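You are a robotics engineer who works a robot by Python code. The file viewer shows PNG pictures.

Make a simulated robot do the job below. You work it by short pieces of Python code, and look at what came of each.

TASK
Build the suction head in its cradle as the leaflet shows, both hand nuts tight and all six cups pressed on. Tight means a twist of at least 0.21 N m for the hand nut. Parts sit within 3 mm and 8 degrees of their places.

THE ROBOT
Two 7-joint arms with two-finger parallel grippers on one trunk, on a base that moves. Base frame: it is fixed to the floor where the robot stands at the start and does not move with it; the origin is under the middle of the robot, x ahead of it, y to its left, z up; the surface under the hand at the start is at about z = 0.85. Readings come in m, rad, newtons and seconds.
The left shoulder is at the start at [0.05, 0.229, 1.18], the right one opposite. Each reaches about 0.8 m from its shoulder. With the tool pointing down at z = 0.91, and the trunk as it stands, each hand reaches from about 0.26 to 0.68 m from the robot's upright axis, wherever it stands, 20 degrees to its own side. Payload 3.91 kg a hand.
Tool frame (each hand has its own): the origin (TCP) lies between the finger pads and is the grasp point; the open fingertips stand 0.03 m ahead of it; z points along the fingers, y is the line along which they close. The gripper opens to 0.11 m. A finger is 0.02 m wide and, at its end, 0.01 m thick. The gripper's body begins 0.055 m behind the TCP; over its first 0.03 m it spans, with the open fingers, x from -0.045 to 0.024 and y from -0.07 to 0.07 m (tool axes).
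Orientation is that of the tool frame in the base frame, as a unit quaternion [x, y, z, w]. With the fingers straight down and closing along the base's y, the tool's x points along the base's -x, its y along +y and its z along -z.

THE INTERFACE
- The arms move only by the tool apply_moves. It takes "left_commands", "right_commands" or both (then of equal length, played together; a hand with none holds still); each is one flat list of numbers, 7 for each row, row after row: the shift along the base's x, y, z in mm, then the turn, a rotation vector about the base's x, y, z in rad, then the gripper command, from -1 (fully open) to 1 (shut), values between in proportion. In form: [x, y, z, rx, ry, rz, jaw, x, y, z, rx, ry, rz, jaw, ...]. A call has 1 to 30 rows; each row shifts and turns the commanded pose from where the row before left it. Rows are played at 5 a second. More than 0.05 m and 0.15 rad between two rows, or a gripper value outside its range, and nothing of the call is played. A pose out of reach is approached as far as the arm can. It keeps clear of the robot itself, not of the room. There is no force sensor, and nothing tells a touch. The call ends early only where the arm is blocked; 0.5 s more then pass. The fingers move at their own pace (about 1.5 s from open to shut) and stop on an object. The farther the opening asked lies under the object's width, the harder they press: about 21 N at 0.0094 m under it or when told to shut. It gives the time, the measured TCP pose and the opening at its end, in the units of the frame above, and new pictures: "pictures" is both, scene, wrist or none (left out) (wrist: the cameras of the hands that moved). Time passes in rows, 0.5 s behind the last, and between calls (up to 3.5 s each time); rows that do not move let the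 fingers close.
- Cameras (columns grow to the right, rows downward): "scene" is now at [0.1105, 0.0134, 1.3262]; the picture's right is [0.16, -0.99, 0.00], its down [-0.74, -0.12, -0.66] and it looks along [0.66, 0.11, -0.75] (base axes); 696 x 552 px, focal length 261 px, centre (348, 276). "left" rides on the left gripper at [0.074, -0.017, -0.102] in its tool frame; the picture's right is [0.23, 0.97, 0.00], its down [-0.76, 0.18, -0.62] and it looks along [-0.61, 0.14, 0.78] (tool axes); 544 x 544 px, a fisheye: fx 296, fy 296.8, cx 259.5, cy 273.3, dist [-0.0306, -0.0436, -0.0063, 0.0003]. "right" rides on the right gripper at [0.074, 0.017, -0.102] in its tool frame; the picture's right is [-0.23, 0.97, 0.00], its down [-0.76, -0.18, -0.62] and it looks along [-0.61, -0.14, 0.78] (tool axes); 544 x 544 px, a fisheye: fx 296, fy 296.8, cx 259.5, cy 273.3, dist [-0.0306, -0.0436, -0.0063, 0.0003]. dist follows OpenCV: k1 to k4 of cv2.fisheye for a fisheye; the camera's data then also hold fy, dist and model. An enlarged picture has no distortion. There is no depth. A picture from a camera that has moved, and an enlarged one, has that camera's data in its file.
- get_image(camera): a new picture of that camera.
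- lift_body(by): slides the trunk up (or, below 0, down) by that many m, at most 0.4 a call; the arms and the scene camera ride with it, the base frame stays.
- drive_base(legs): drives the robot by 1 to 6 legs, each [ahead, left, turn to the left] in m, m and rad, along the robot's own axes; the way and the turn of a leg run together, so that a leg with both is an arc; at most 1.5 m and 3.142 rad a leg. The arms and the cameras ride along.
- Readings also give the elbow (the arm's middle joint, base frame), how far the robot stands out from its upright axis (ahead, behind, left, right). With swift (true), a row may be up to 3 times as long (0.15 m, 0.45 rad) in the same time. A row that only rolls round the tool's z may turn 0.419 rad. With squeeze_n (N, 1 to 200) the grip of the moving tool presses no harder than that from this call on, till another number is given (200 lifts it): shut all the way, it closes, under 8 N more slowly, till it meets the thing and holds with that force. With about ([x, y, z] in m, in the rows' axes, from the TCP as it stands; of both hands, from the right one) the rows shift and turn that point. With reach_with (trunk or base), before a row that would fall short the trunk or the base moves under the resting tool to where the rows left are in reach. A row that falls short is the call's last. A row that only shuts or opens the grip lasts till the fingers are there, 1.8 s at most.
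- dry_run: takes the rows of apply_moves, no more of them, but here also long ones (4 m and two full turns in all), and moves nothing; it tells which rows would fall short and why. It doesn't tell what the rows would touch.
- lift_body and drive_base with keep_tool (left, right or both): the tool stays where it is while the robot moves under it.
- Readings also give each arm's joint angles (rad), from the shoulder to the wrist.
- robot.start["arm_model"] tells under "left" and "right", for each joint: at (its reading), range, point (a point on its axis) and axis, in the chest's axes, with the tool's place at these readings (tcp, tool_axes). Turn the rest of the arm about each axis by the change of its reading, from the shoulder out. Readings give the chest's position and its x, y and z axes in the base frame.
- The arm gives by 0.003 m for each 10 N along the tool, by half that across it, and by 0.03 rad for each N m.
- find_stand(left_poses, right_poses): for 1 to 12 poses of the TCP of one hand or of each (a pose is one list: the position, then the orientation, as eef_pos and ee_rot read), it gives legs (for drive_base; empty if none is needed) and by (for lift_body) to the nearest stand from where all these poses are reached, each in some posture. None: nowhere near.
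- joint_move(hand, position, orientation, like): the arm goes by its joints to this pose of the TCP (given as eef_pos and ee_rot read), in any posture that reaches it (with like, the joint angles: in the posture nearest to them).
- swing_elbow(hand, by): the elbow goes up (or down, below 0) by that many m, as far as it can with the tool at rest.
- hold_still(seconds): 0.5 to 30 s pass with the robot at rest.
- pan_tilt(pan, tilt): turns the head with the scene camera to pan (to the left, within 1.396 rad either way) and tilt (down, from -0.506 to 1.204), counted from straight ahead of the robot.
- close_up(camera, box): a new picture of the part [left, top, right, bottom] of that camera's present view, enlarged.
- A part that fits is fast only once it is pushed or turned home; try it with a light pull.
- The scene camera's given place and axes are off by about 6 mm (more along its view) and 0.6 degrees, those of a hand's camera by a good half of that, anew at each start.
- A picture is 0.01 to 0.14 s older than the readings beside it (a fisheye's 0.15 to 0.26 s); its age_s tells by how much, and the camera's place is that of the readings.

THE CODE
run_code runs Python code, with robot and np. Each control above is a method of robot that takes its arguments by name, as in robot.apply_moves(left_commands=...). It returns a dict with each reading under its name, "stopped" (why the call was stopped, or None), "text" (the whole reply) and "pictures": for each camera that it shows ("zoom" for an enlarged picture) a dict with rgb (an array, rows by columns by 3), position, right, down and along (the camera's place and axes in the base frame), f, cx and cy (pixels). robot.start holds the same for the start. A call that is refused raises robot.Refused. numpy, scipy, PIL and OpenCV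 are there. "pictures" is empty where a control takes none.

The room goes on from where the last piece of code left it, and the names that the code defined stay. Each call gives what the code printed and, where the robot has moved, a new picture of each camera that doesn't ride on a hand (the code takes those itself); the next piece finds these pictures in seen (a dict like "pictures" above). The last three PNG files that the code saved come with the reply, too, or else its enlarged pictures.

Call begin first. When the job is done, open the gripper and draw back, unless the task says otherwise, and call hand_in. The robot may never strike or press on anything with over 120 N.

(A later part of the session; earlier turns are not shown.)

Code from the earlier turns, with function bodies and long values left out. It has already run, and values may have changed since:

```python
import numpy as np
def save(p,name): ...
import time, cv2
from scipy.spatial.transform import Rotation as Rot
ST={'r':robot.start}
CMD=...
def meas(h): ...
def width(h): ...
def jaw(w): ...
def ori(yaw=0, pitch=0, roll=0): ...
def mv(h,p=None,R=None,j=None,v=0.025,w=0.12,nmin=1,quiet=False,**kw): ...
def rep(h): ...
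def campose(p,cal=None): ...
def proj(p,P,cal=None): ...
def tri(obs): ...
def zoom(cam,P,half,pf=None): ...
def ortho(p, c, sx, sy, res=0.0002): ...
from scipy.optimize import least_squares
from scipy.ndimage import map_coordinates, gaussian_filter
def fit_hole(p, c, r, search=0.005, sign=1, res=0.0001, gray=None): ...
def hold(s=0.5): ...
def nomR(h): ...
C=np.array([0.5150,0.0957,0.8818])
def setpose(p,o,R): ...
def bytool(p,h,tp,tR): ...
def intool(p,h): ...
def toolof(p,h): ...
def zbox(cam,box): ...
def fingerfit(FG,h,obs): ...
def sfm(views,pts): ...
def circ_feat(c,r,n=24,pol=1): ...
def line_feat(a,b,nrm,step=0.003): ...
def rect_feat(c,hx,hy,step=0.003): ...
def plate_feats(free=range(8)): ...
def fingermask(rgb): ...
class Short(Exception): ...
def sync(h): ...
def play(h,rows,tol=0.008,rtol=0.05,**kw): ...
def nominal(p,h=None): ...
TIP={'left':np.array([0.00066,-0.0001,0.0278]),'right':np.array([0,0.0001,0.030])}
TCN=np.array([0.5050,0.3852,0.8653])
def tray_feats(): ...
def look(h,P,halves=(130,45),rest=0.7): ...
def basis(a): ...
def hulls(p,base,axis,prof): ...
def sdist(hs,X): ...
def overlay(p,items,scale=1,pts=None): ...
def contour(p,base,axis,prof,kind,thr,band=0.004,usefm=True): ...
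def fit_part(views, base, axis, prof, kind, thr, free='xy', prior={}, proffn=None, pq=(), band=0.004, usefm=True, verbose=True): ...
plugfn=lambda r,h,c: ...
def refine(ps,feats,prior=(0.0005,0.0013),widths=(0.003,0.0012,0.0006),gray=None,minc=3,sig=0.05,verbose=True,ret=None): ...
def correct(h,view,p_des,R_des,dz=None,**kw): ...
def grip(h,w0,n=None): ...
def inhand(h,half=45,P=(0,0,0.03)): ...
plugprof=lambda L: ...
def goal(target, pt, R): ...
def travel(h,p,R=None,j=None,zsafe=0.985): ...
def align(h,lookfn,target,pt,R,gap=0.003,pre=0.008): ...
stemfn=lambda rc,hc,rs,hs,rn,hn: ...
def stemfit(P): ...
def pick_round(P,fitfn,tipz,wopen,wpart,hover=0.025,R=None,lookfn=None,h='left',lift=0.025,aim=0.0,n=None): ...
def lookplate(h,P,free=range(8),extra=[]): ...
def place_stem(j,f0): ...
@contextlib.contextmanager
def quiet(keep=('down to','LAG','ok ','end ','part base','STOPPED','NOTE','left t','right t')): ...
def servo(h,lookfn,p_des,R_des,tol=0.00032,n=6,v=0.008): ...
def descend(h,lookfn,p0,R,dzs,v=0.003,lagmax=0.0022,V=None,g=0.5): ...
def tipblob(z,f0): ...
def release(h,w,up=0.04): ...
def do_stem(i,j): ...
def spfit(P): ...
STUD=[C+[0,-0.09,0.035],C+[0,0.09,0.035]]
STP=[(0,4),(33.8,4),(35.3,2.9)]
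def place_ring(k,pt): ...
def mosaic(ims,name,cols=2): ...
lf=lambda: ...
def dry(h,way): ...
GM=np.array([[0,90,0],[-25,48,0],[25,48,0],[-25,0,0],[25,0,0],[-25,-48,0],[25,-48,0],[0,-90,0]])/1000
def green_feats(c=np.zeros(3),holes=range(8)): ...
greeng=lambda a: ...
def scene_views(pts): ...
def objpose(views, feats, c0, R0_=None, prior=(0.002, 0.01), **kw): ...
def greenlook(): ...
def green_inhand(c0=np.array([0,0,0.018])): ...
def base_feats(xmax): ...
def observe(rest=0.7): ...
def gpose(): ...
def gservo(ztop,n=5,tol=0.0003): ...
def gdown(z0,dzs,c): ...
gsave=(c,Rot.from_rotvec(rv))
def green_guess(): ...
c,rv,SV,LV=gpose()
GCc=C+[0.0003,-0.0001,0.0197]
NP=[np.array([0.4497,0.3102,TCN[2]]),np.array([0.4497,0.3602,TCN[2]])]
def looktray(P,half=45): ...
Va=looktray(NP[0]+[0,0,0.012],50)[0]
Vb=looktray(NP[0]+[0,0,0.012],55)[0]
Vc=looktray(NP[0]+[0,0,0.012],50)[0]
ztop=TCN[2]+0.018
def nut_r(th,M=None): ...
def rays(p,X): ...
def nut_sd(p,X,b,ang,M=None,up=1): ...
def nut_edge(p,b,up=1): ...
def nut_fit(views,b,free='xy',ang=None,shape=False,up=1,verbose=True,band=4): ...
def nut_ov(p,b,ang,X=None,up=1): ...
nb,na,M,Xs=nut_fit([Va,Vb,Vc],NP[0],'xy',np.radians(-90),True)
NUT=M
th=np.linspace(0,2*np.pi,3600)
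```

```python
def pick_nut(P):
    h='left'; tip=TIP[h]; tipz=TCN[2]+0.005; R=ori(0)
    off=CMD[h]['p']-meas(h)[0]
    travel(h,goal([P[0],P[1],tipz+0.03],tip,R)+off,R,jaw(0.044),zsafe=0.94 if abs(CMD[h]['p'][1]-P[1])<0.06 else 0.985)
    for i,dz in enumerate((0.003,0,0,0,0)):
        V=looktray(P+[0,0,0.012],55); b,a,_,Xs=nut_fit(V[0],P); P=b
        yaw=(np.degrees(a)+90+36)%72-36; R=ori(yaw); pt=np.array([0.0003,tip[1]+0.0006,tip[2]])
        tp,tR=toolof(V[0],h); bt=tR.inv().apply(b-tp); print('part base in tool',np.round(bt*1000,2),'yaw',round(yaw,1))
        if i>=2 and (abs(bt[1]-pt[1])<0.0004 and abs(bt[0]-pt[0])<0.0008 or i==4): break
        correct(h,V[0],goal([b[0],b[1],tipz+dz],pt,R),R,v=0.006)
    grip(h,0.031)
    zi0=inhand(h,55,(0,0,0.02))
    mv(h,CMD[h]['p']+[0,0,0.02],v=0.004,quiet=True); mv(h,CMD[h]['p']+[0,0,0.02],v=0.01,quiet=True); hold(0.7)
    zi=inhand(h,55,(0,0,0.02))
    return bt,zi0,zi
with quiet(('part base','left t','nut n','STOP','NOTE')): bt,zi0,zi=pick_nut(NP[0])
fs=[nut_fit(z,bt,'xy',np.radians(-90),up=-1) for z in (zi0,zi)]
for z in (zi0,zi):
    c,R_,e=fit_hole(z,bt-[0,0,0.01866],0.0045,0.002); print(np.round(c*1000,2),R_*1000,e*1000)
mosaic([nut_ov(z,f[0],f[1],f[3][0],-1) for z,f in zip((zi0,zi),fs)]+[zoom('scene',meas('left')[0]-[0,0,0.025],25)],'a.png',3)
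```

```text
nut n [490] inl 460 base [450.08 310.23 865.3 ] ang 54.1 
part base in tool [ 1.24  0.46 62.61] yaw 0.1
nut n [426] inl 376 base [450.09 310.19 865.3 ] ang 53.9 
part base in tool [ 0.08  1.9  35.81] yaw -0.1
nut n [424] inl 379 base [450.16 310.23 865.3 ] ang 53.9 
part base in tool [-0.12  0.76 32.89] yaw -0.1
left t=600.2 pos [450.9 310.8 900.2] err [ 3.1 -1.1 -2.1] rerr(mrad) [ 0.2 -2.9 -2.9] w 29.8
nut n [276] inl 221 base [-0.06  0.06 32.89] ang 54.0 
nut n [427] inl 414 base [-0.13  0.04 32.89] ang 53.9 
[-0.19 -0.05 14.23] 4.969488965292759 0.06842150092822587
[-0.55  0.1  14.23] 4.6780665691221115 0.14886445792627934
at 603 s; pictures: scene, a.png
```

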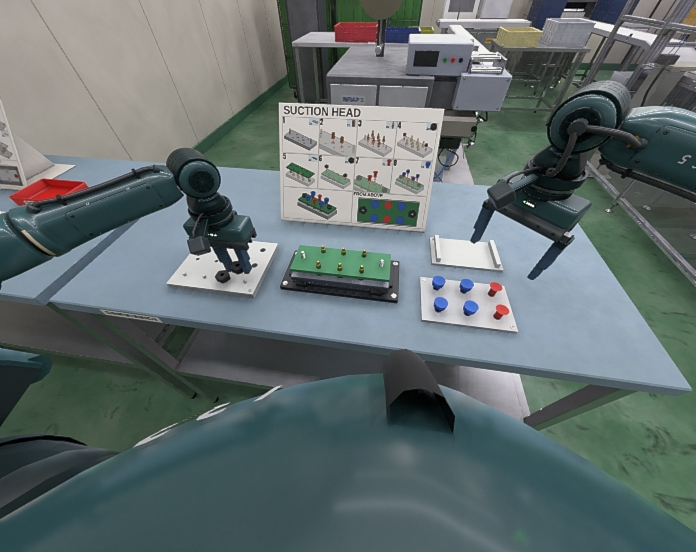

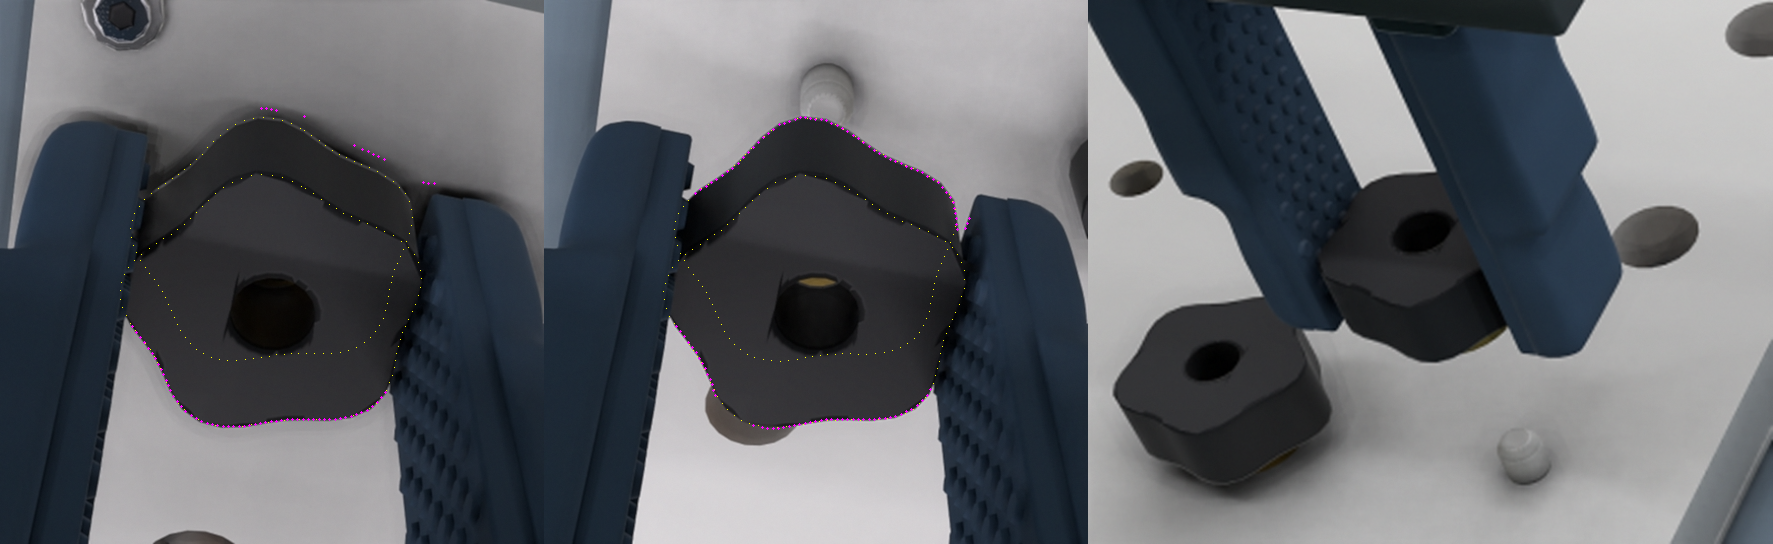

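```python
nt=np.array([-0.0001,0.00005,0.03289])
def yawmove(h,yaw_from,yaw_to,dp=(0,0,0),j=None,step=0.3,**kw):
    d=np.radians(yaw_to-yaw_from); dp=np.array(dp,float)
    if np.linalg.norm(dp)>0: step=min(step,0.14)
    n=int(max(1,np.ceil(abs(d)/step))); j=CMD[h]['j'] if j is None else j
    ax=-CMD[h]['R'].apply([0,0,1]) if step>0.15 else np.array([0,0,1.])
    return play(h,[list(dp/n*1000)+list(ax*d/n)+[j] for _ in range(n)],**kw)
def lookgreen(h,P,half=55,rest=0.7):
    if rest: hold(rest)
    tp,tR=meas(h); back=tR.apply([1,0,0]); back[2]=0
    Q=np.array([P[0],P[1],GCc[2]])
    V=look(h,P,(half,(Q,105),(Q+back*0.055,65)),rest=0)
    return refine(V,green_feats(GCc,range(1,7)),gray=greeng,prior=(0.0007,0.0015),widths=(0.0025,0.0012,0.0006))
travel('left',(0.513,STUD[0][1],0.99),ori(0))
V=lookgreen('left',STUD[0])
c,R_,e=fit_hole(V[0],STUD[0]+[0,0,0.0004],0.0028,0.002,sign=-1); print('stud top',np.round((c-C)*1000,2),R_*1000,e*1000)
im=overlay(V[0],[(STUD[0]-[0,0,0.035],[0,0,1],STP)])
yawmove('left',0,80,step=0.14); rep('left')
V2=lookgreen('left',STUD[0])
c2,R_,e=fit_hole(V2[0],STUD[0]+[0,0,0.0004],0.0028,0.002,sign=-1); print('stud top',np.round((c2-C)*1000,2),R_*1000,e*1000)
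print(np.round((tri([(V[0],*proj(V[0],c)),(V2[0],*proj(V2[0],c2))])[0]-C)*1000,2))
print(ST['r']['text'])
mosaic([im,overlay(V2[0],[(STUD[0]-[0,0,0.035],[0,0,1],STP)]),V2[1]],'a.png',3)
```

```text
refine n=207 inl=169 med=0.052mm dq [ 0.5  0.5  0.4 -0.4  0.2  0.6]
stud top [  0.53 -90.36  35.4 ] 3.0668329060083663 0.048368537796483584
left t=610.2 pos [514.5   4.2 986.5] err [ 1.5 -1.5 -3.5] rerr(mrad) [ 2.8 -0.2 -1.2] w 29.8
refine n=163 inl=147 med=0.042mm dq [ 0.   0.8  0.6  0.4  0.1 -0.4]
stud top [  0.67 -91.85  35.4 ] 3.537872442834866 0.13592400444383657
[  0.95 -90.58  33.57]
t: 610.9
left_eef_pos: [0.5144, 0.0042, 0.9862]
left_ee_rot: [-0.641, 0.767, 0.0, 0.001]
left_gripper_width: 0.0298
left_joint angles: [1.326, 0.12, -1.196, 1.258, 1.222, -1.813, 2.442]
left_elbow: [0.354, 0.2475, 1.1141]
right_eef_pos: [0.4709, -0.2004, 1.0305]
right_ee_rot: [0.381, 0.925, 0.001, 0.0]
right_gripper_width: 0.0997
right_joint angles: [1.592, 0.784, -1.473, 1.74, -1.534, 1.679, -1.4]
right_elbow: [0.2852, -0.4336, 1.1887]
trunk travel left (down, up): [-0.4, 0.103]
robot x, y, heading: [0.0004, 0.001, 0.004]
stands out: [0.574, 0.295, 0.318, 0.498]
chest position: [-0.0, 0.0005, 1.1791]
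chest axes: [[1.0, 0.0, 0.0], [0.0, 1.0, 0.0], [0.0, 0.0, 1.0]]
head pan, tilt: [0.162, 0.845]
at 611 s; pictures: scene, a.png
```

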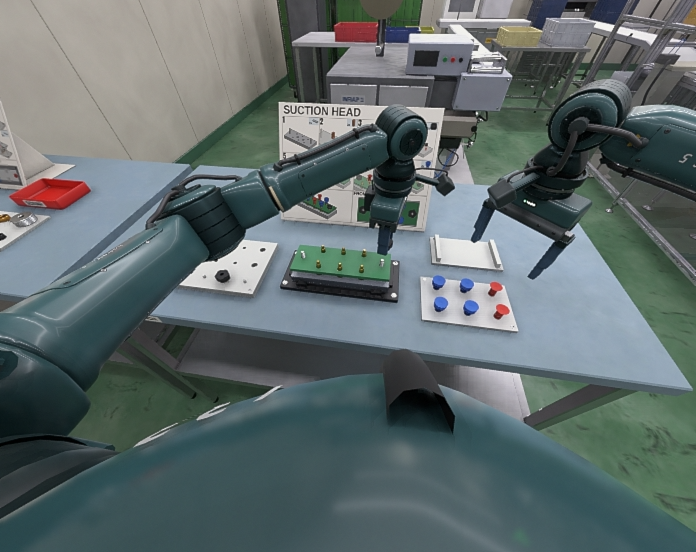

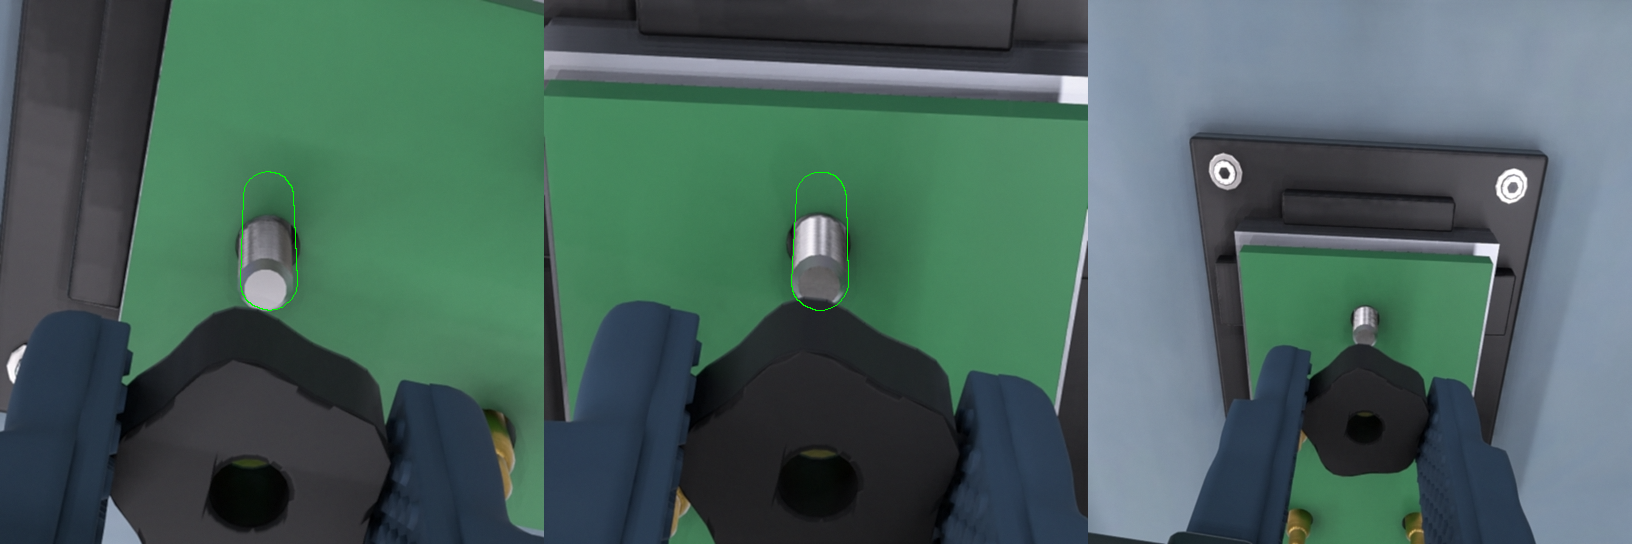

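```python
SK=C+np.array([0.0002,-0.0902,0.0357]); R=ori(80)
lf=lambda:lookgreen('left',SK)
with quiet():
    V,p0=align('left',lf,SK,nt,R,gap=0.003,pre=0.008)
    V,ok=descend('left',lf,p0,R,[0.003,0.002,0.002,0.002,0.002,0.002],V=V,lagmax=0.0012,v=0.002)
def nutz(V):
    tp,tR=toolof(V[0],'left'); return (tp+tR.apply(nt)-C)*1000
print(nutz(V))
zi=inhand('left',55,(0,0,0.02)); f=nut_fit(zi,nt,'xy',np.radians(-90),up=-1)
mosaic([nut_ov(zi,f[0],f[1],f[3][0],-1),zoom('scene',SK,25)],'a.png',3)
```

```text
ok  [-0.27 -0.1   0.5 ] [-3.8 -1.   3.2]
  down to [516.43   4.8  950.32] err [ 1.2  -0.6  -0.07] [ 3.2  1.2 -3.7] w 0.0298
  down to [515.97   5.62 947.95] err [ 0.74  0.22 -0.44] [ 1.5  2.8 -3.8] w 0.0298
  down to [515.89   5.48 946.49] err [0.66 0.09 0.1 ] [ 3.5  1.6 -4.3] w 0.0298
  down to [514.94   5.77 944.23] err [-0.29  0.38 -0.16] [ 4.7  1.5 -4.1] w 0.0298
  down to [515.     5.68 942.88] err [-0.23  0.29  0.49] [ 2.7  2.6 -6.1] w 0.0298
  down to [514.99   5.51 940.67] err [-0.24  0.12  0.28] [ 3.8  1.4 -5.1] w 0.0298
[ -0.08763384 -89.95537212  25.98439589]
nut n [340] inl 326 base [-0.1   0.04 32.89] ang 53.9
at 623 s; pictures: scene, a.png
```

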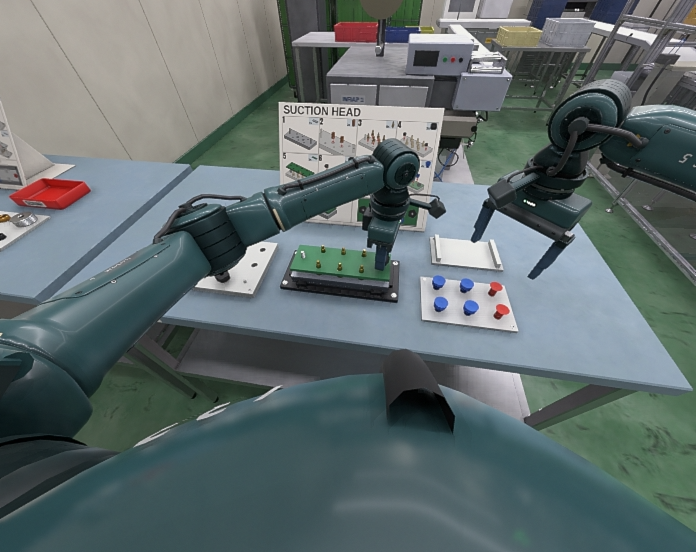

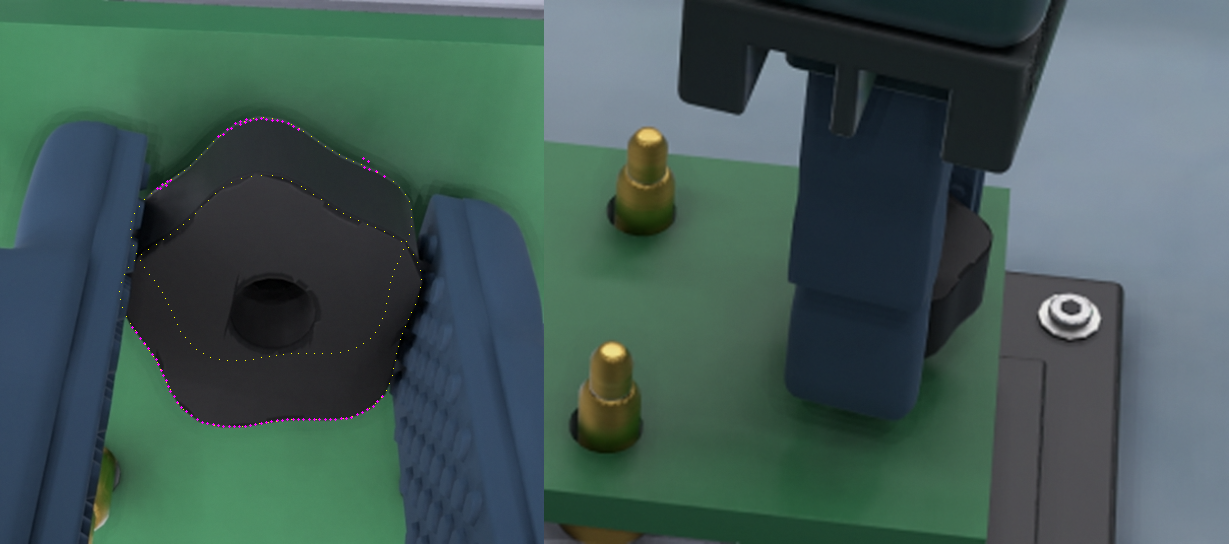

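```python
p1=p0-[0,0,0.013]
with quiet(): V,ok=descend('left',lf,p1,R,[0.001]*7,lagmax=0.0014,v=0.002)
print(nutz(V),ok); rep('left')
zi=inhand('left',55,(0,0,0.02)); f=nut_fit(zi,nt,'xy',np.radians(-90),up=-1)
```

```text
down to [515.11   8.09 939.04] err [-0.12  2.69 -0.35] [ 3.5 -0.2 -2.2] w 0.0298
  down to [515.12   8.06 939.05] err [-0.12  2.67  0.66] [ 4.2 -0.3 -1.8] w 0.0298
  down to [515.12   8.06 939.06] err [-0.11  2.67  1.67] [ 4.3 -0.3 -1.8] w 0.0298
  LAG
[  0.0975381  -87.39173391  24.37535304] False
left t=626.2 pos [515.1   6.9 939.8] err [ 2.1  0.5 -1.1] rerr(mrad) [ 5.7 -0.5 -2.5] w 29.8
nut n [313] inl 293 base [-0.03  0.04 32.89] ang 53.7
at 626 s; pictures: scene, 1928_zoom.png, 1929_zoom.png, 1931_zoom.png
```

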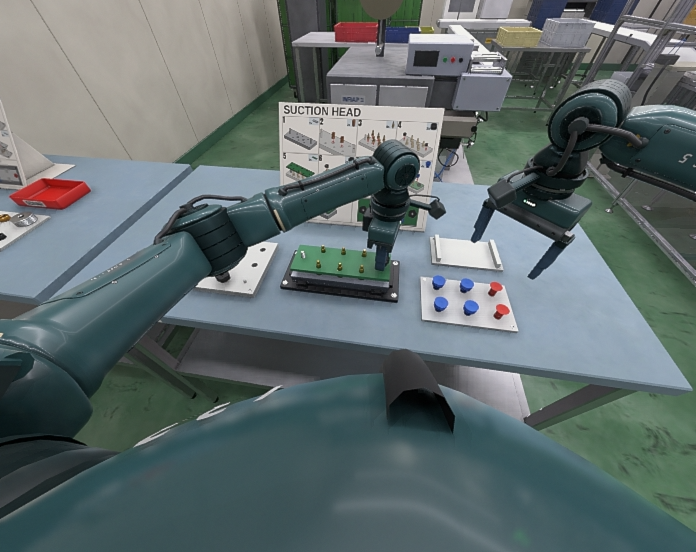

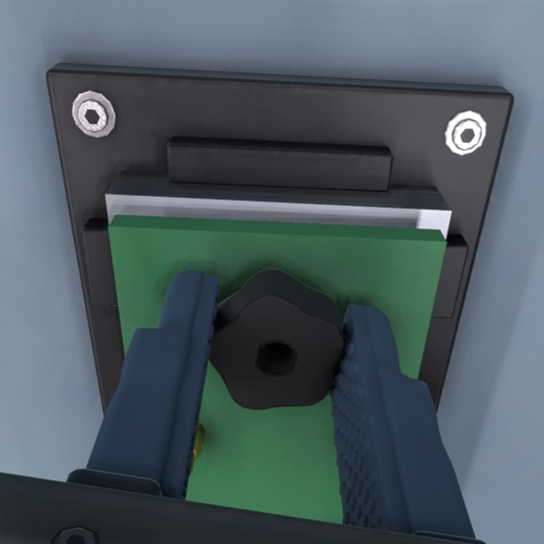

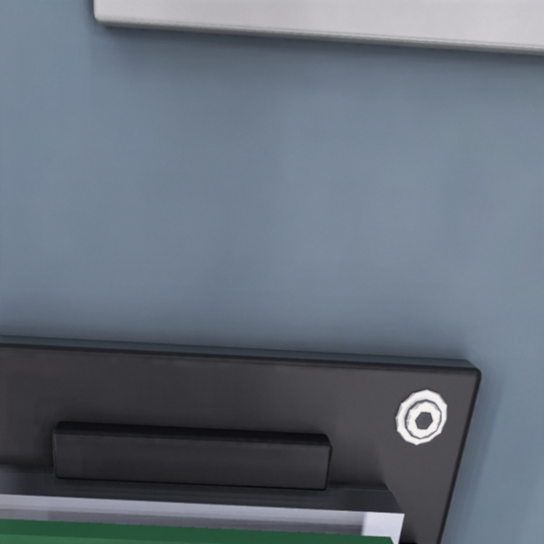

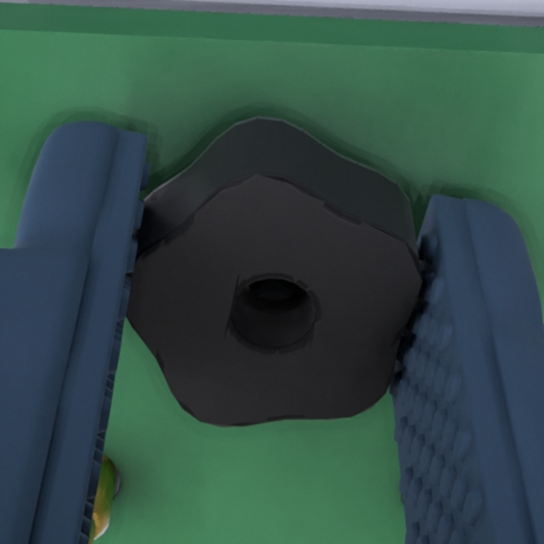

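```python
def green_sil(o,c=None,th=0.0078,both=False):
    c=GCc if c is None else c; out=[]
    for f,n,d in zip(rect_feat(c,0.040,0.110,0.002),([-1,0,0],[1,0,0],[0,-1,0],[0,1,0]),(0.04,0.04,0.11,0.11)):
        s=(o-c)@np.array(n,float)-d
        if s>0:
            out.append((f[0]-[0,0,th],f[1]))
            if both and s>0.03: out.append(f)
        else: out.append(f)
    return out
def lookgreen(h,P,half=55,rest=0.7):
    if rest: hold(rest)
    tp,tR=meas(h); back=tR.apply([1,0,0]); back[2]=0
    Q=np.array([P[0],P[1],GCc[2]])
    V=look(h,P,(half,(Q,105),(Q+back*0.05,65)),rest=0); o=V[0]['position']
    return refine(V,green_sil(o,both=False)+[circ_feat(GCc+GM[j],0.0058) for j in range(1,7)],gray=greeng,prior=(0.0006,0.0013),widths=(0.0025,0.0012,0.0006),minc=5)
V=lookgreen('left',SK); print(nutz(V))
mv('left',CMD['left']['p']+[0,0.001,0],v=0.002)
V=lookgreen('left',SK); print(nutz(V))
def drawfeats(p,feats):
    im=p['rgb'].copy()
    for x,y in proj(p,np.vstack([f[0] for f in feats])):
        if abs(x)<2000 and abs(y)<2000: cv2.circle(im,(int(round(x)),int(round(y))),1,(255,0,255),-1)
    return im
mosaic([drawfeats(v,green_sil(V[0]['position'],both=True)+plate_feats([])) for v in V],'a.png',3)
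```

```text
refine n=155 inl=139 med=0.030mm dq [ 0.3 -1.  -0.3 -0.8 -0.7  1.5]
[  0.09072877 -90.3483494   24.36207148]
left t=627.3 pos [515.2   6.9 939.8] err [ 2.2 -0.5 -1.1] rerr(mrad) [ 5.7 -0.5 -2.5] w 29.8
refine n=155 inl=140 med=0.030mm dq [ 0.2 -1.  -0.2 -0.8 -0.5  1. ]
[  0.10537241 -90.34664924  24.35677348]
at 628 s; pictures: scene, a.png
```

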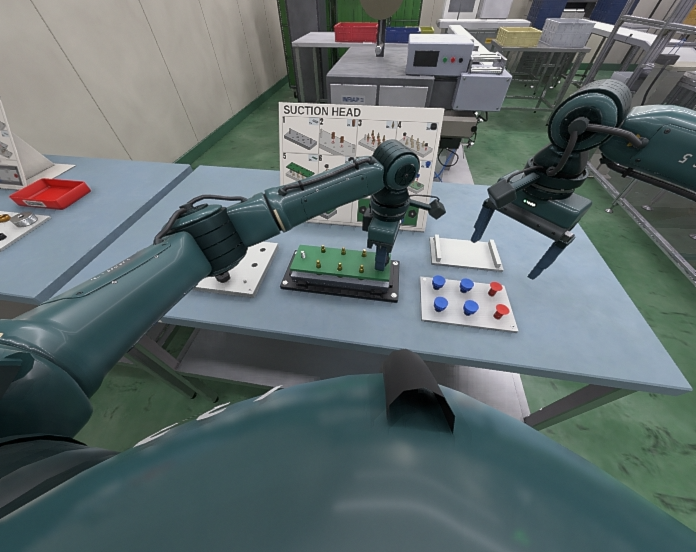

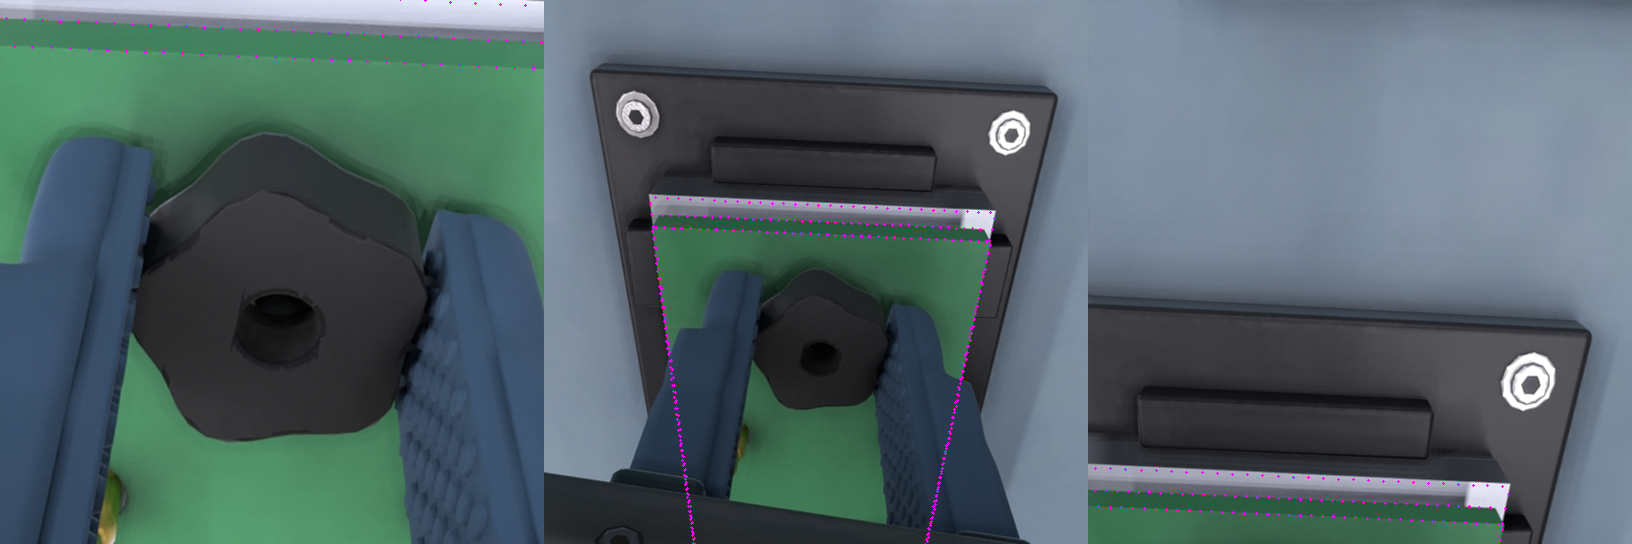

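```python
YAW={'left':80.0}
def yawof(R): 
    x=R.apply([1,0,0]); return np.degrees(np.arctan2(-x[1],-x[0]))
def wrap(a): return (a+180)%360-180
def nutstate(ang0=np.radians(-90),slip=True,rest=0.7):
    with quiet(()):
        V=lookgreen('left',SK,rest=rest); tp,tR=toolof(V[0],'left'); nbw=tp+tR.apply(nt)
        a=np.nan
        if slip:
            try:
                f=nut_fit(intool(V[0],'left'),nt,'xy',ang0,up=-1); a=np.degrees(f[1]); d=(f[0]-nt)*1000
            except Exception as e: d=np.zeros(3)
        else: d=np.zeros(3)
    lag=wrap(yawof(tR)-yawof(CMD['left']['R'])); lag2=wrap(yawof(meas('left')[1])-yawof(CMD['left']['R']))
    print('yaw %.0f nut'%YAW['left'],np.round((nbw-C)*1000,2),'cmd-act',np.round((CMD['left']['p']-tp)*1000,1),'lag mrad %.1f / %.1f'%(np.radians(lag)*1000,np.radians(lag2)*1000),'in hand ang %.1f'%a,np.round(d[:2],2),'w',width('left'))
    return V,nbw,np.radians(lag),a
def turn(deg,pitch=0.00125,dp=(0,0,0),**kw):
    yawmove('left',0,-deg,np.array(dp,float)+[0,0,-pitch*deg/360],step=0.14,**kw); YAW['left']-=deg
nutstate()
for i in range(6):
    turn(48); V,nbw,lag,a=nutstate()
    if lag>0.02 or abs(a+90)>3: break
mosaic([V[0],zoom('scene',SK,25)],'a.png',3)
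```

```text
yaw 80 nut [  0.1  -90.35  24.36] cmd-act [-2.2  2.3  1.8] lag mrad -4.3 / -2.5 in hand ang -90.4 [ 0.04 -0.01] w 0.0298
yaw 32 nut [ -0.01 -90.59  24.74] cmd-act [-2.1  2.4  1.3] lag mrad -2.6 / -0.6 in hand ang -90.4 [ 0.1  -0.01] w 0.0298
yaw -16 nut [  0.16 -90.48  24.34] cmd-act [-2.1  2.3  1.5] lag mrad -5.6 / -5.1 in hand ang -90.4 [-0.04  0.01] w 0.0298
yaw -64 nut [  0.01 -90.75  24.47] cmd-act [-1.9  2.4  1.2] lag mrad 0.5 / 0.1 in hand ang -90.5 [0.09 0.02] w 0.0298
yaw -112 nut [  0.16 -90.88  23.93] cmd-act [-2.2  2.5  1.6] lag mrad -4.8 / -4.4 in hand ang -90.4 [ 0.17 -0.02] w 0.0298
yaw -160 nut [  0.02 -90.55  23.85] cmd-act [-2.1  2.2  1.5] lag mrad -5.2 / -4.7 in hand ang -90.0 [-0.02 -0.01] w 0.0298
yaw -208 nut [  0.   -90.54  23.7 ] cmd-act [-2.2  2.3  1.5] lag mrad -1.7 / -1.7 in hand ang -90.3 [ 0.03 -0.01] w 0.0298
at 642 s; pictures: scene, a.png
```

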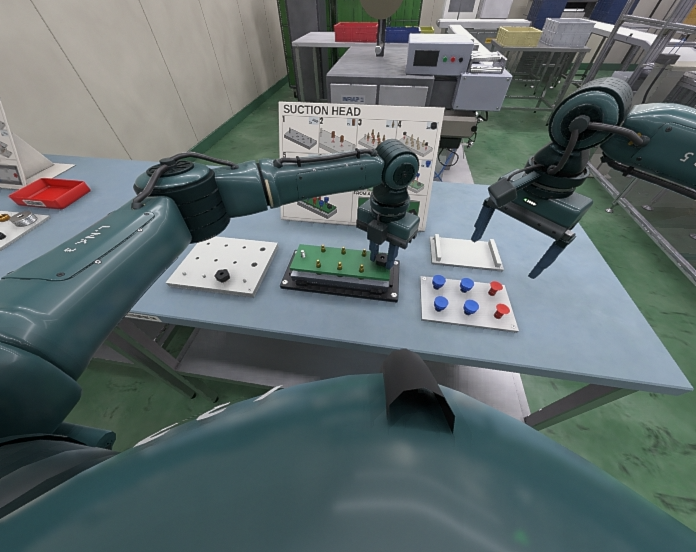

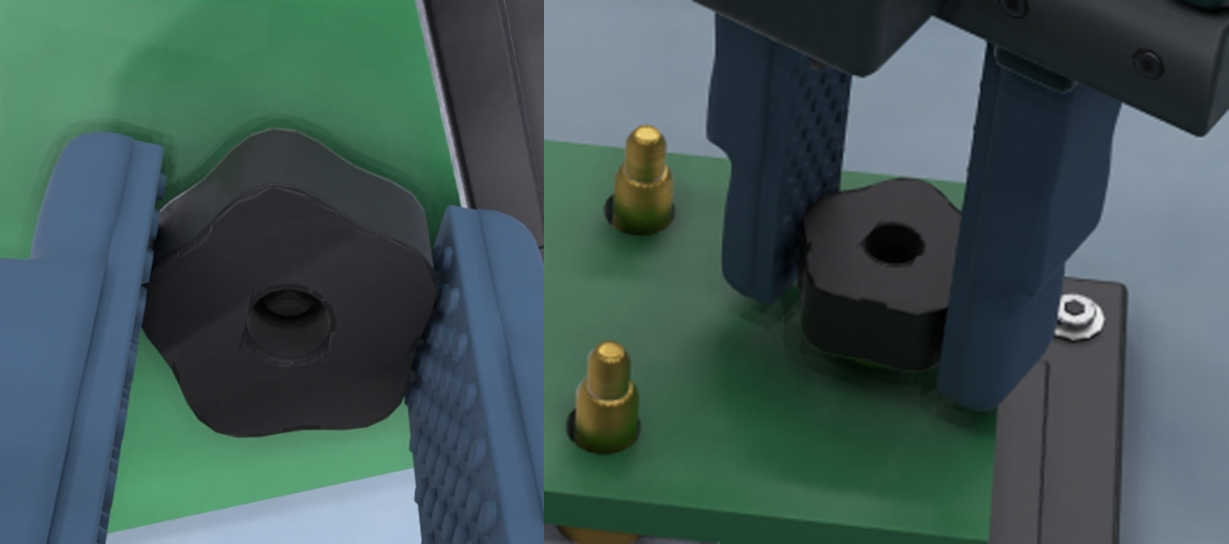

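```python
mv('left',CMD['left']['p']+[0,0,0.0032],v=0.002,quiet=True); nutstate()
mv('left',CMD['left']['p']-[0,0,0.0016],v=0.002,quiet=True); V,nbw,lag,a=nutstate()
mv('left',j=jaw(0.042),quiet=True); nutstate(slip=False)
yawmove('left',0,288,step=0.14); YAW['left']+=288
V,_,_,_=nutstate(slip=False)
f=nut_fit(V[0],nbw,'xy'); f=nut_fit(V[0],[SK[0],SK[1]-0.0003,nbw[2]],'z')
mosaic([nut_ov(V[0],f[0],f[1],f[3][0])],'a.png',3)
```

```text
yaw -208 nut [ -0.   -90.54  23.72] cmd-act [-2.2  2.3  4.7] lag mrad 0.4 / 0.3 in hand ang -90.4 [ 0.01 -0.02] w 0.0298
yaw -208 nut [ -0.01 -90.54  23.73] cmd-act [-2.2  2.2  3.1] lag mrad -0.5 / 0.7 in hand ang -90.4 [-0.07  0.02] w 0.0298
yaw -208 nut [  0.02 -90.53  24.72] cmd-act [-2.2  2.2  2.1] lag mrad -0.9 / 0.7 in hand ang nan [0. 0.] w 0.0419
yaw 80 nut [ -0.95 -90.09  24.21] cmd-act [-1.3  1.8  2.6] lag mrad -4.0 / -1.0 in hand ang nan [0. 0.] w 0.0419
nut n [526] inl 427 base [515.11   5.   905.53] ang 62.4 
nut n [534] inl 432 base [515.2    5.2  905.24] ang 62.7
at 655 s; pictures: scene, a.png
```

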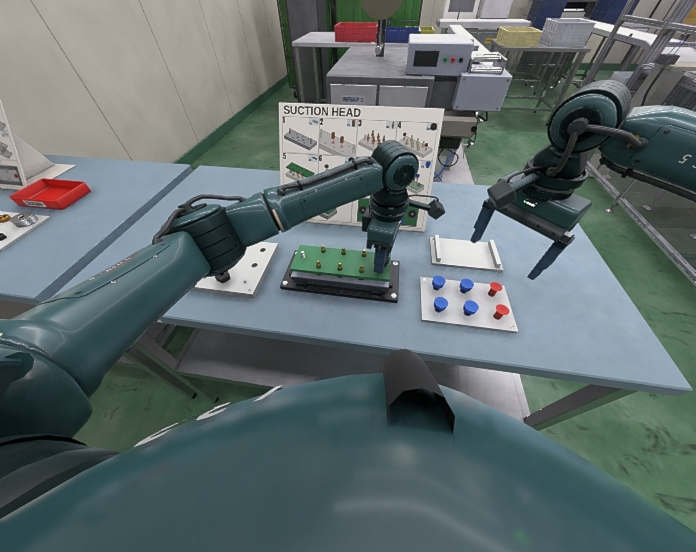

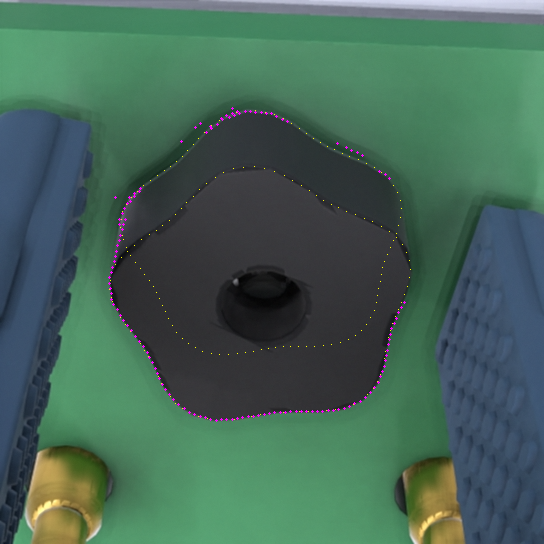

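```python
AX=C+np.array([0.00005,-0.09055,0])
def center_on_nut(z):
    for i in range(4):
        with quiet(()): V=lookgreen('left',SK)
        tp,tR=toolof(V[0],'left'); e=np.array([AX[0],AX[1],z])-(tp+tR.apply(nt))
        if np.linalg.norm(e[:2])<0.0005 and abs(e[2])<0.0006: break
        mv('left',CMD['left']['p']+e*0.7,v=0.003,quiet=True)
    with quiet(()): f=nut_fit(V[0],[AX[0],AX[1],z],'z')
    print('free nut z %.2f ang %.1f'%((f[0][2]-C[2])*1000,np.degrees(f[1])%72),'off',np.round(e*1000,2))
    return f
def stroke(z,steps,n=10):
    f=center_on_nut(z)
    mv('left',j=jaw(0.034),quiet=True); mv('left',j=1,quiet=True,squeeze_n=n); hold(1.0)
    a0=(f[1]-np.radians(YAW['left']))*-1+np.pi   # lobe angle in the tool frame
    V,nbw,lag,a=nutstate(a0); a0=a; seated=False
    for d in steps:
        turn(d); V,nbw,lag,a=nutstate(np.radians(a))
        if lag>0.012 or abs(a-a0)>2: seated=True; break
    return seated,nbw[2],V
def rewind(to=80):
    mv('left',j=jaw(0.042),quiet=True); hold(0.5)
    yawmove('left',0,to-YAW['left'],step=0.14); YAW['left']=to
z=C[2]+0.0236
for s_ in range(2):
    seated,z,V=stroke(z,[96,96,96])
    if seated: break
    rewind()
save(V[0],'a.png')
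```

```text
free nut z 23.56 ang 62.5 off [-0.23  0.31  0.31]
yaw 80 nut [  0.03 -90.79  23.25] cmd-act [-1.8  2.4  2.6] lag mrad -6.0 / -1.0 in hand ang 197.1 [-0.43  0.02] w 0.0303
yaw -16 nut [ -0.18 -90.33  23.25] cmd-act [-1.5  2.1  2.2] lag mrad -8.8 / -5.1 in hand ang 197.1 [-0.49  0.01] w 0.0303
yaw -112 nut [  0.32 -90.56  22.67] cmd-act [-1.9  2.1  2.5] lag mrad -0.7 / 2.8 in hand ang 197.1 [-0.34  0.03] w 0.0303
yaw -208 nut [  0.33 -90.72  22.5 ] cmd-act [-2.1  2.2  2.3] lag mrad -2.7 / 0.3 in hand ang 197.1 [-0.44  0.03] w 0.0303
free nut z 22.62 ang 62.8 off [-0.35 -0.1   0.13]
yaw 80 nut [  0.13 -90.39  22.28] cmd-act [-1.1  2.1  2. ] lag mrad -4.6 / -1.0 in hand ang 196.8 [-0.02  0.03] w 0.0301
yaw -16 nut [  0.17 -90.44  22.38] cmd-act [-0.8  2.2  1.6] lag mrad -8.5 / -5.1 in hand ang 196.9 [-0.03 -0.04] w 0.0301
yaw -112 nut [  0.2  -90.92  21.88] cmd-act [-0.9  2.4  1.8] lag mrad -7.8 / -4.4 in hand ang 196.8 [0.03 0.  ] w 0.0301
yaw -208 nut [  0.17 -90.61  21.8 ] cmd-act [-1.1  2.2  1.5] lag mrad -9.0 / -5.6 in hand ang 196.4 [-0.06 -0.04] w 0.0301
at 708 s; pictures: scene, a.png
```

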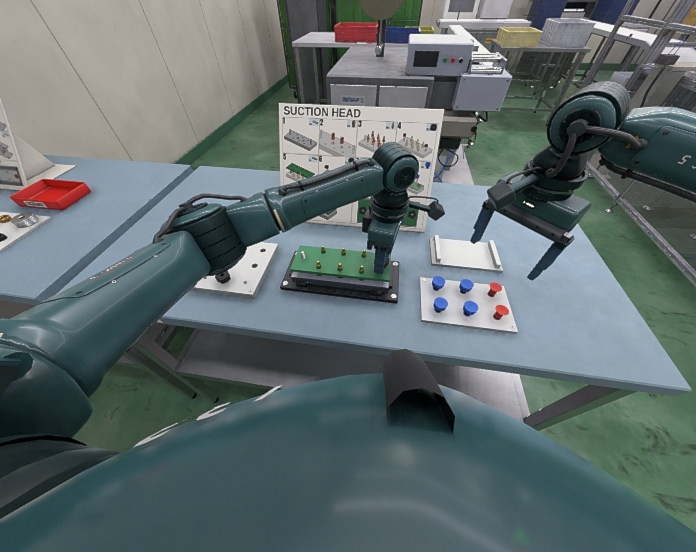

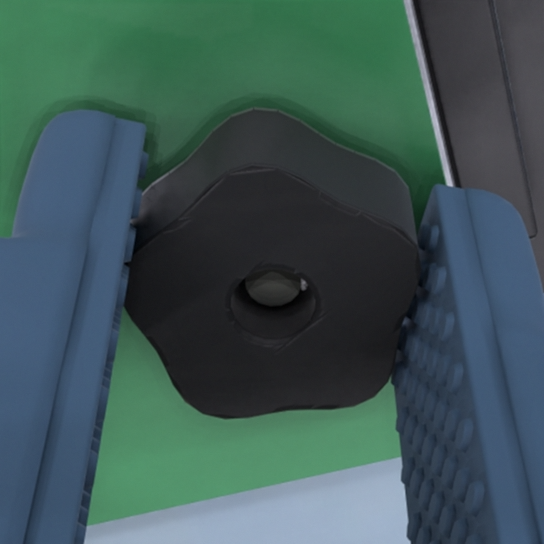

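```python
for steps in ([72,72,48,48,48],[24]*12):
    seated,z,V=stroke(z,steps)
    if seated: break
    rewind()
print(seated); save(V[0],'a.png')
```

```text
free nut z 21.61 ang 63.3 off [ 0.49 -0.6   0.16]
yaw 80 nut [  0.08 -90.47  21.47] cmd-act [-1.1  1.7  1.8] lag mrad -5.1 / -1.0 in hand ang 196.4 [ 0.05 -0.03] w 0.0302
yaw 8 nut [  0.13 -90.55  21.44] cmd-act [-0.9  1.8  1.6] lag mrad -2.4 / 1.2 in hand ang 196.7 [-0.06 -0.03] w 0.0302
yaw -64 nut [  0.07 -90.6   21.89] cmd-act [-1.   1.7  0.9] lag mrad -1.4 / 2.9 in hand ang 196.2 [ 0.41 -0.03] w 0.0301
yaw -112 nut [  0.23 -90.84  21.62] cmd-act [-1.1  2.   1. ] lag mrad -5.0 / -1.7 in hand ang 195.7 [ 0.63 -0.31] w 0.0301
yaw -160 nut [  0.11 -90.48  21.9 ] cmd-act [-1.1  1.6  0.5] lag mrad -8.8 / -4.7 in hand ang 194.6 [0.42 0.06] w 0.0301
yaw -208 nut [  0.26 -90.7   22.12] cmd-act [-1.4  1.8  0.1] lag mrad -6.1 / -3.6 in hand ang 194.1 [ 0.84 -0.24] w 0.0301
True
at 729 s; pictures: scene, a.png
```

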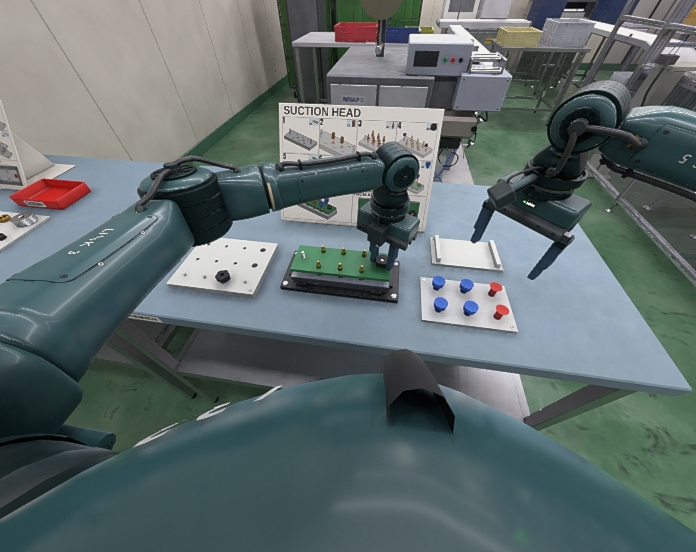

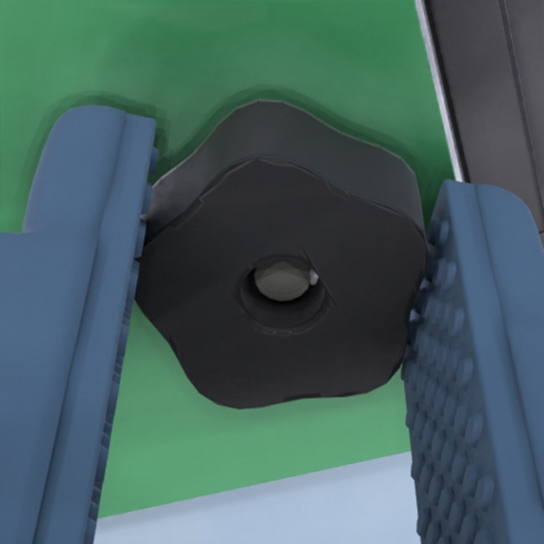

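```python
rep('left'); rewind(); rep('left')
def stroke(z,steps,n=10,slipmax=4):
    f=center_on_nut(z)
    mv('left',j=jaw(0.034),quiet=True); mv('left',j=1,quiet=True,squeeze_n=n); hold(1.0)
    a0=(f[1]-np.radians(YAW['left']))*-1+np.pi
    V,nbw,lag,a=nutstate(a0); seated=False; z=f[0][2]
    for d in steps:
        a0=a; turn(d,pitch=0.0012); z-=0.0012*d/360; V,nbw,lag,a=nutstate(np.radians(a))
        if lag>0.008 or abs(a-a0)>slipmax: seated=True; break
    return seated,z,V
seated,z,V=stroke(C[2]+0.0207,[24]*12)
print(seated); save(V[0],'a.png')
```

```text
left t=728.6 pos [516.6   4.8 937.3] err [ 2.5 -2.   0.4] rerr(mrad) [ 4.5  8.  -3.6] w 30.1
left t=738.4 pos [516.8   5.6 937.8] err [ 2.7 -1.2  0.9] rerr(mrad) [1.6 1.3 4.6] w 42.0
free nut z 20.52 ang 65.3 off [ 0.53  0.41 -0.1 ]
yaw 80 nut [  0.19 -89.72  20.7 ] cmd-act [-1.7  1.  -0.1] lag mrad -4.1 / -1.0 in hand ang 266.4 [ 0.97 -0.04] w 0.0299
yaw 56 nut [  0.5  -89.89  20.97] cmd-act [-2.1  1.2 -0.4] lag mrad -6.9 / -2.3 in hand ang 266.4 [ 1.01 -0.03] w 0.0299
yaw 32 nut [  0.66 -90.12  21.01] cmd-act [-2.1  1.5 -0.6] lag mrad -5.8 / -4.9 in hand ang 266.2 [ 1.01 -0.07] w 0.0299
yaw 8 nut [  0.9  -90.41  20.78] cmd-act [-2.1  1.8 -0.4] lag mrad -4.6 / -3.0 in hand ang 266.3 [ 0.98 -0.13] w 0.0299
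yaw -16 nut [  0.85 -90.63  20.7 ] cmd-act [-2.2  1.9 -0.4] lag mrad -4.5 / -3.1 in hand ang 266.1 [ 0.88 -0.09] w 0.0299
yaw -40 nut [  0.77 -91.01  20.42] cmd-act [-2.   2.2 -0.2] lag mrad -2.9 / -3.7 in hand ang 263.0 [-0.57 -3.61] w 0.0299
yaw -64 nut [  0.38 -91.31  20.59] cmd-act [-1.6  2.5 -0.5] lag mrad -2.8 / -4.3 in hand ang 266.0 [ 1.04 -0.07] w 0.0299
yaw -88 nut [  0.15 -91.54  20.32] cmd-act [-1.4  2.6 -0.3] lag mrad -4.3 / -2.4 in hand ang 265.9 [ 1.   -0.05] w 0.0299
yaw -112 nut [ -0.16 -91.46  20.24] cmd-act [-1.3  2.5 -0.3] lag mrad -4.7 / -4.4 in hand ang 265.8 [ 1.   -0.08] w 0.0299
yaw -136 nut [ -0.49 -91.22  20.29] cmd-act [-1.   2.3 -0.4] lag mrad -5.7 / -2.4 in hand ang 265.8 [ 0.87 -0.04] w 0.0299
yaw -160 nut [ -0.75 -90.72  20.42] cmd-act [-0.7  1.8 -0.6] lag mrad -3.5 / -0.8 in hand ang 265.9 [ 0.75 -0.03] w 0.0299
yaw -184 nut [ -0.88 -90.5   20.19] cmd-act [-0.7  1.6 -0.5] lag mrad -8.8 / -5.6 in hand ang 265.0 [ 0.77 -0.07] w 0.0299
yaw -208 nut [  0.74 -91.14  20.36] cmd-act [-2.2  2.2 -0.7] lag mrad -9.2 / -5.6 in hand ang 251.8 [-0.91 -0.05] w 0.029
True
at 766 s; pictures: scene, a.png
```

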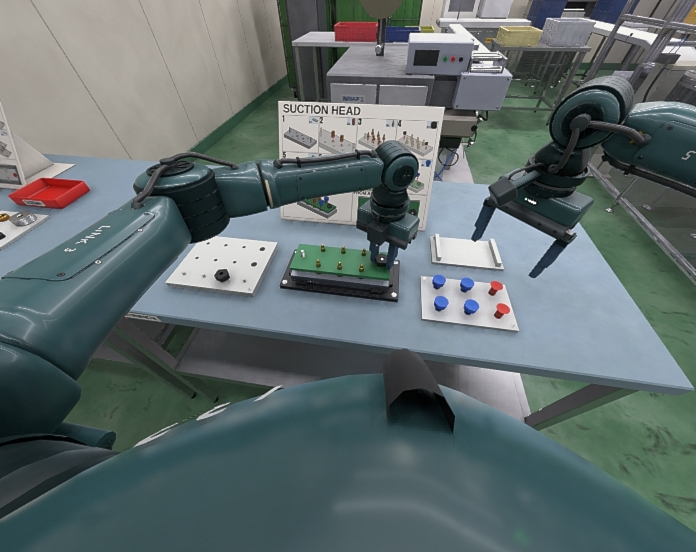

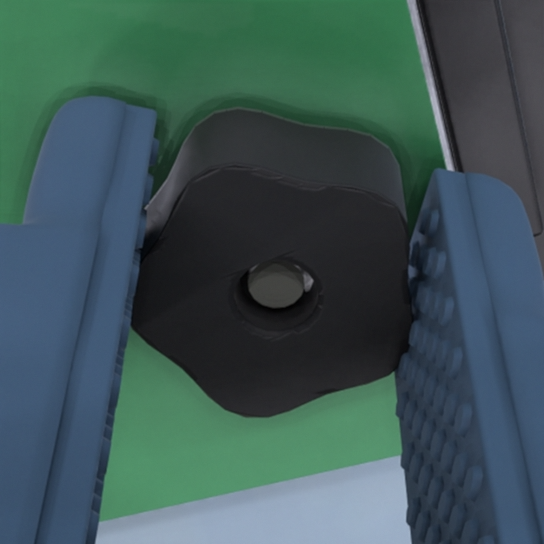

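```python
def nut_free():
    with quiet(()):
        V=lookgreen('left',SK); f=nut_fit(V[0],[AX[0],AX[1],C[2]+0.0197],'z')
    print('free nut z %.2f ang %.1f'%((f[0][2]-C[2])*1000,np.degrees(f[1])%72)); return f,V
rewind(0); f,V=nut_free()
yw=(np.degrees(f[1])+90+36)%72-36; print(yw)
yawmove('left',0,yw-YAW['left'],step=0.14); YAW['left']=yw
f=center_on_nut(C[2]+0.0197)
mv('left',j=jaw(0.034),quiet=True); mv('left',j=1,quiet=True,squeeze_n=200); hold(1.0)
def tstep(d,a):
    turn(d,pitch=0)
    l0=np.radians(wrap(yawof(meas('left')[1])-yawof(CMD['left']['R'])))*1000; j7=ST['r']['left_joint angles'][6]
    V,nbw,lag,a=nutstate(np.radians(a)); tR=toolof(V[0],'left')[1]
    print('    end-of-call lag %.1f'%l0,'nut world ang %.1f'%((yawof(tR)+180-a)%72))
    return V,lag,a
V,nbw,lag,a=nutstate(np.radians(270))
for i in range(6): V,lag,a=tstep(3,a)
save(V[0],'a.png')
```

```text
free nut z 19.77 ang 7.3
25.307596815787406
free nut z 19.87 ang 7.8 off [-0.1  -0.61  0.32]
yaw 25 nut [ -0.18 -90.54  20.37] cmd-act [-0.9  1.6 -2. ] lag mrad -3.8 / -1.6 in hand ang 269.6 [ 0.27 -0.08] w 0.0298
yaw 22 nut [ -0.17 -90.54  20.29] cmd-act [-0.9  1.6 -1.9] lag mrad 0.6 / 3.7 in hand ang 269.7 [ 0.23 -0.07] w 0.0298
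    end-of-call lag 6.0 nut world ang 4.8
yaw 19 nut [ -0.21 -90.53  20.25] cmd-act [-0.9  1.6 -1.9] lag mrad 1.6 / 5.4 in hand ang 269.7 [ 0.22 -0.04] w 0.0298
    end-of-call lag 5.4 nut world ang 1.8
yaw 16 nut [ -0.26 -90.57  20.34] cmd-act [-0.8  1.6 -1.9] lag mrad -2.8 / -1.1 in hand ang 269.7 [ 0.26 -0.07] w 0.0298
    end-of-call lag 7.1 nut world ang 70.5
yaw 13 nut [ -0.28 -90.55  20.33] cmd-act [-0.8  1.6 -1.9] lag mrad 2.1 / 4.9 in hand ang 269.7 [ 0.23 -0.07] w 0.0298
    end-of-call lag 6.9 nut world ang 67.8
yaw 10 nut [ -0.34 -90.59  20.3 ] cmd-act [-0.8  1.6 -1.9] lag mrad -1.4 / -1.1 in hand ang 269.7 [ 0.21 -0.04] w 0.0298
    end-of-call lag 6.9 nut world ang 64.7
yaw 7 nut [ -0.37 -90.58  20.31] cmd-act [-0.7  1.6 -1.9] lag mrad 1.7 / 3.1 in hand ang 269.6 [ 0.22 -0.08] w 0.0298
    end-of-call lag 5.1 nut world ang 61.9
at 789 s; pictures: scene, a.png
```

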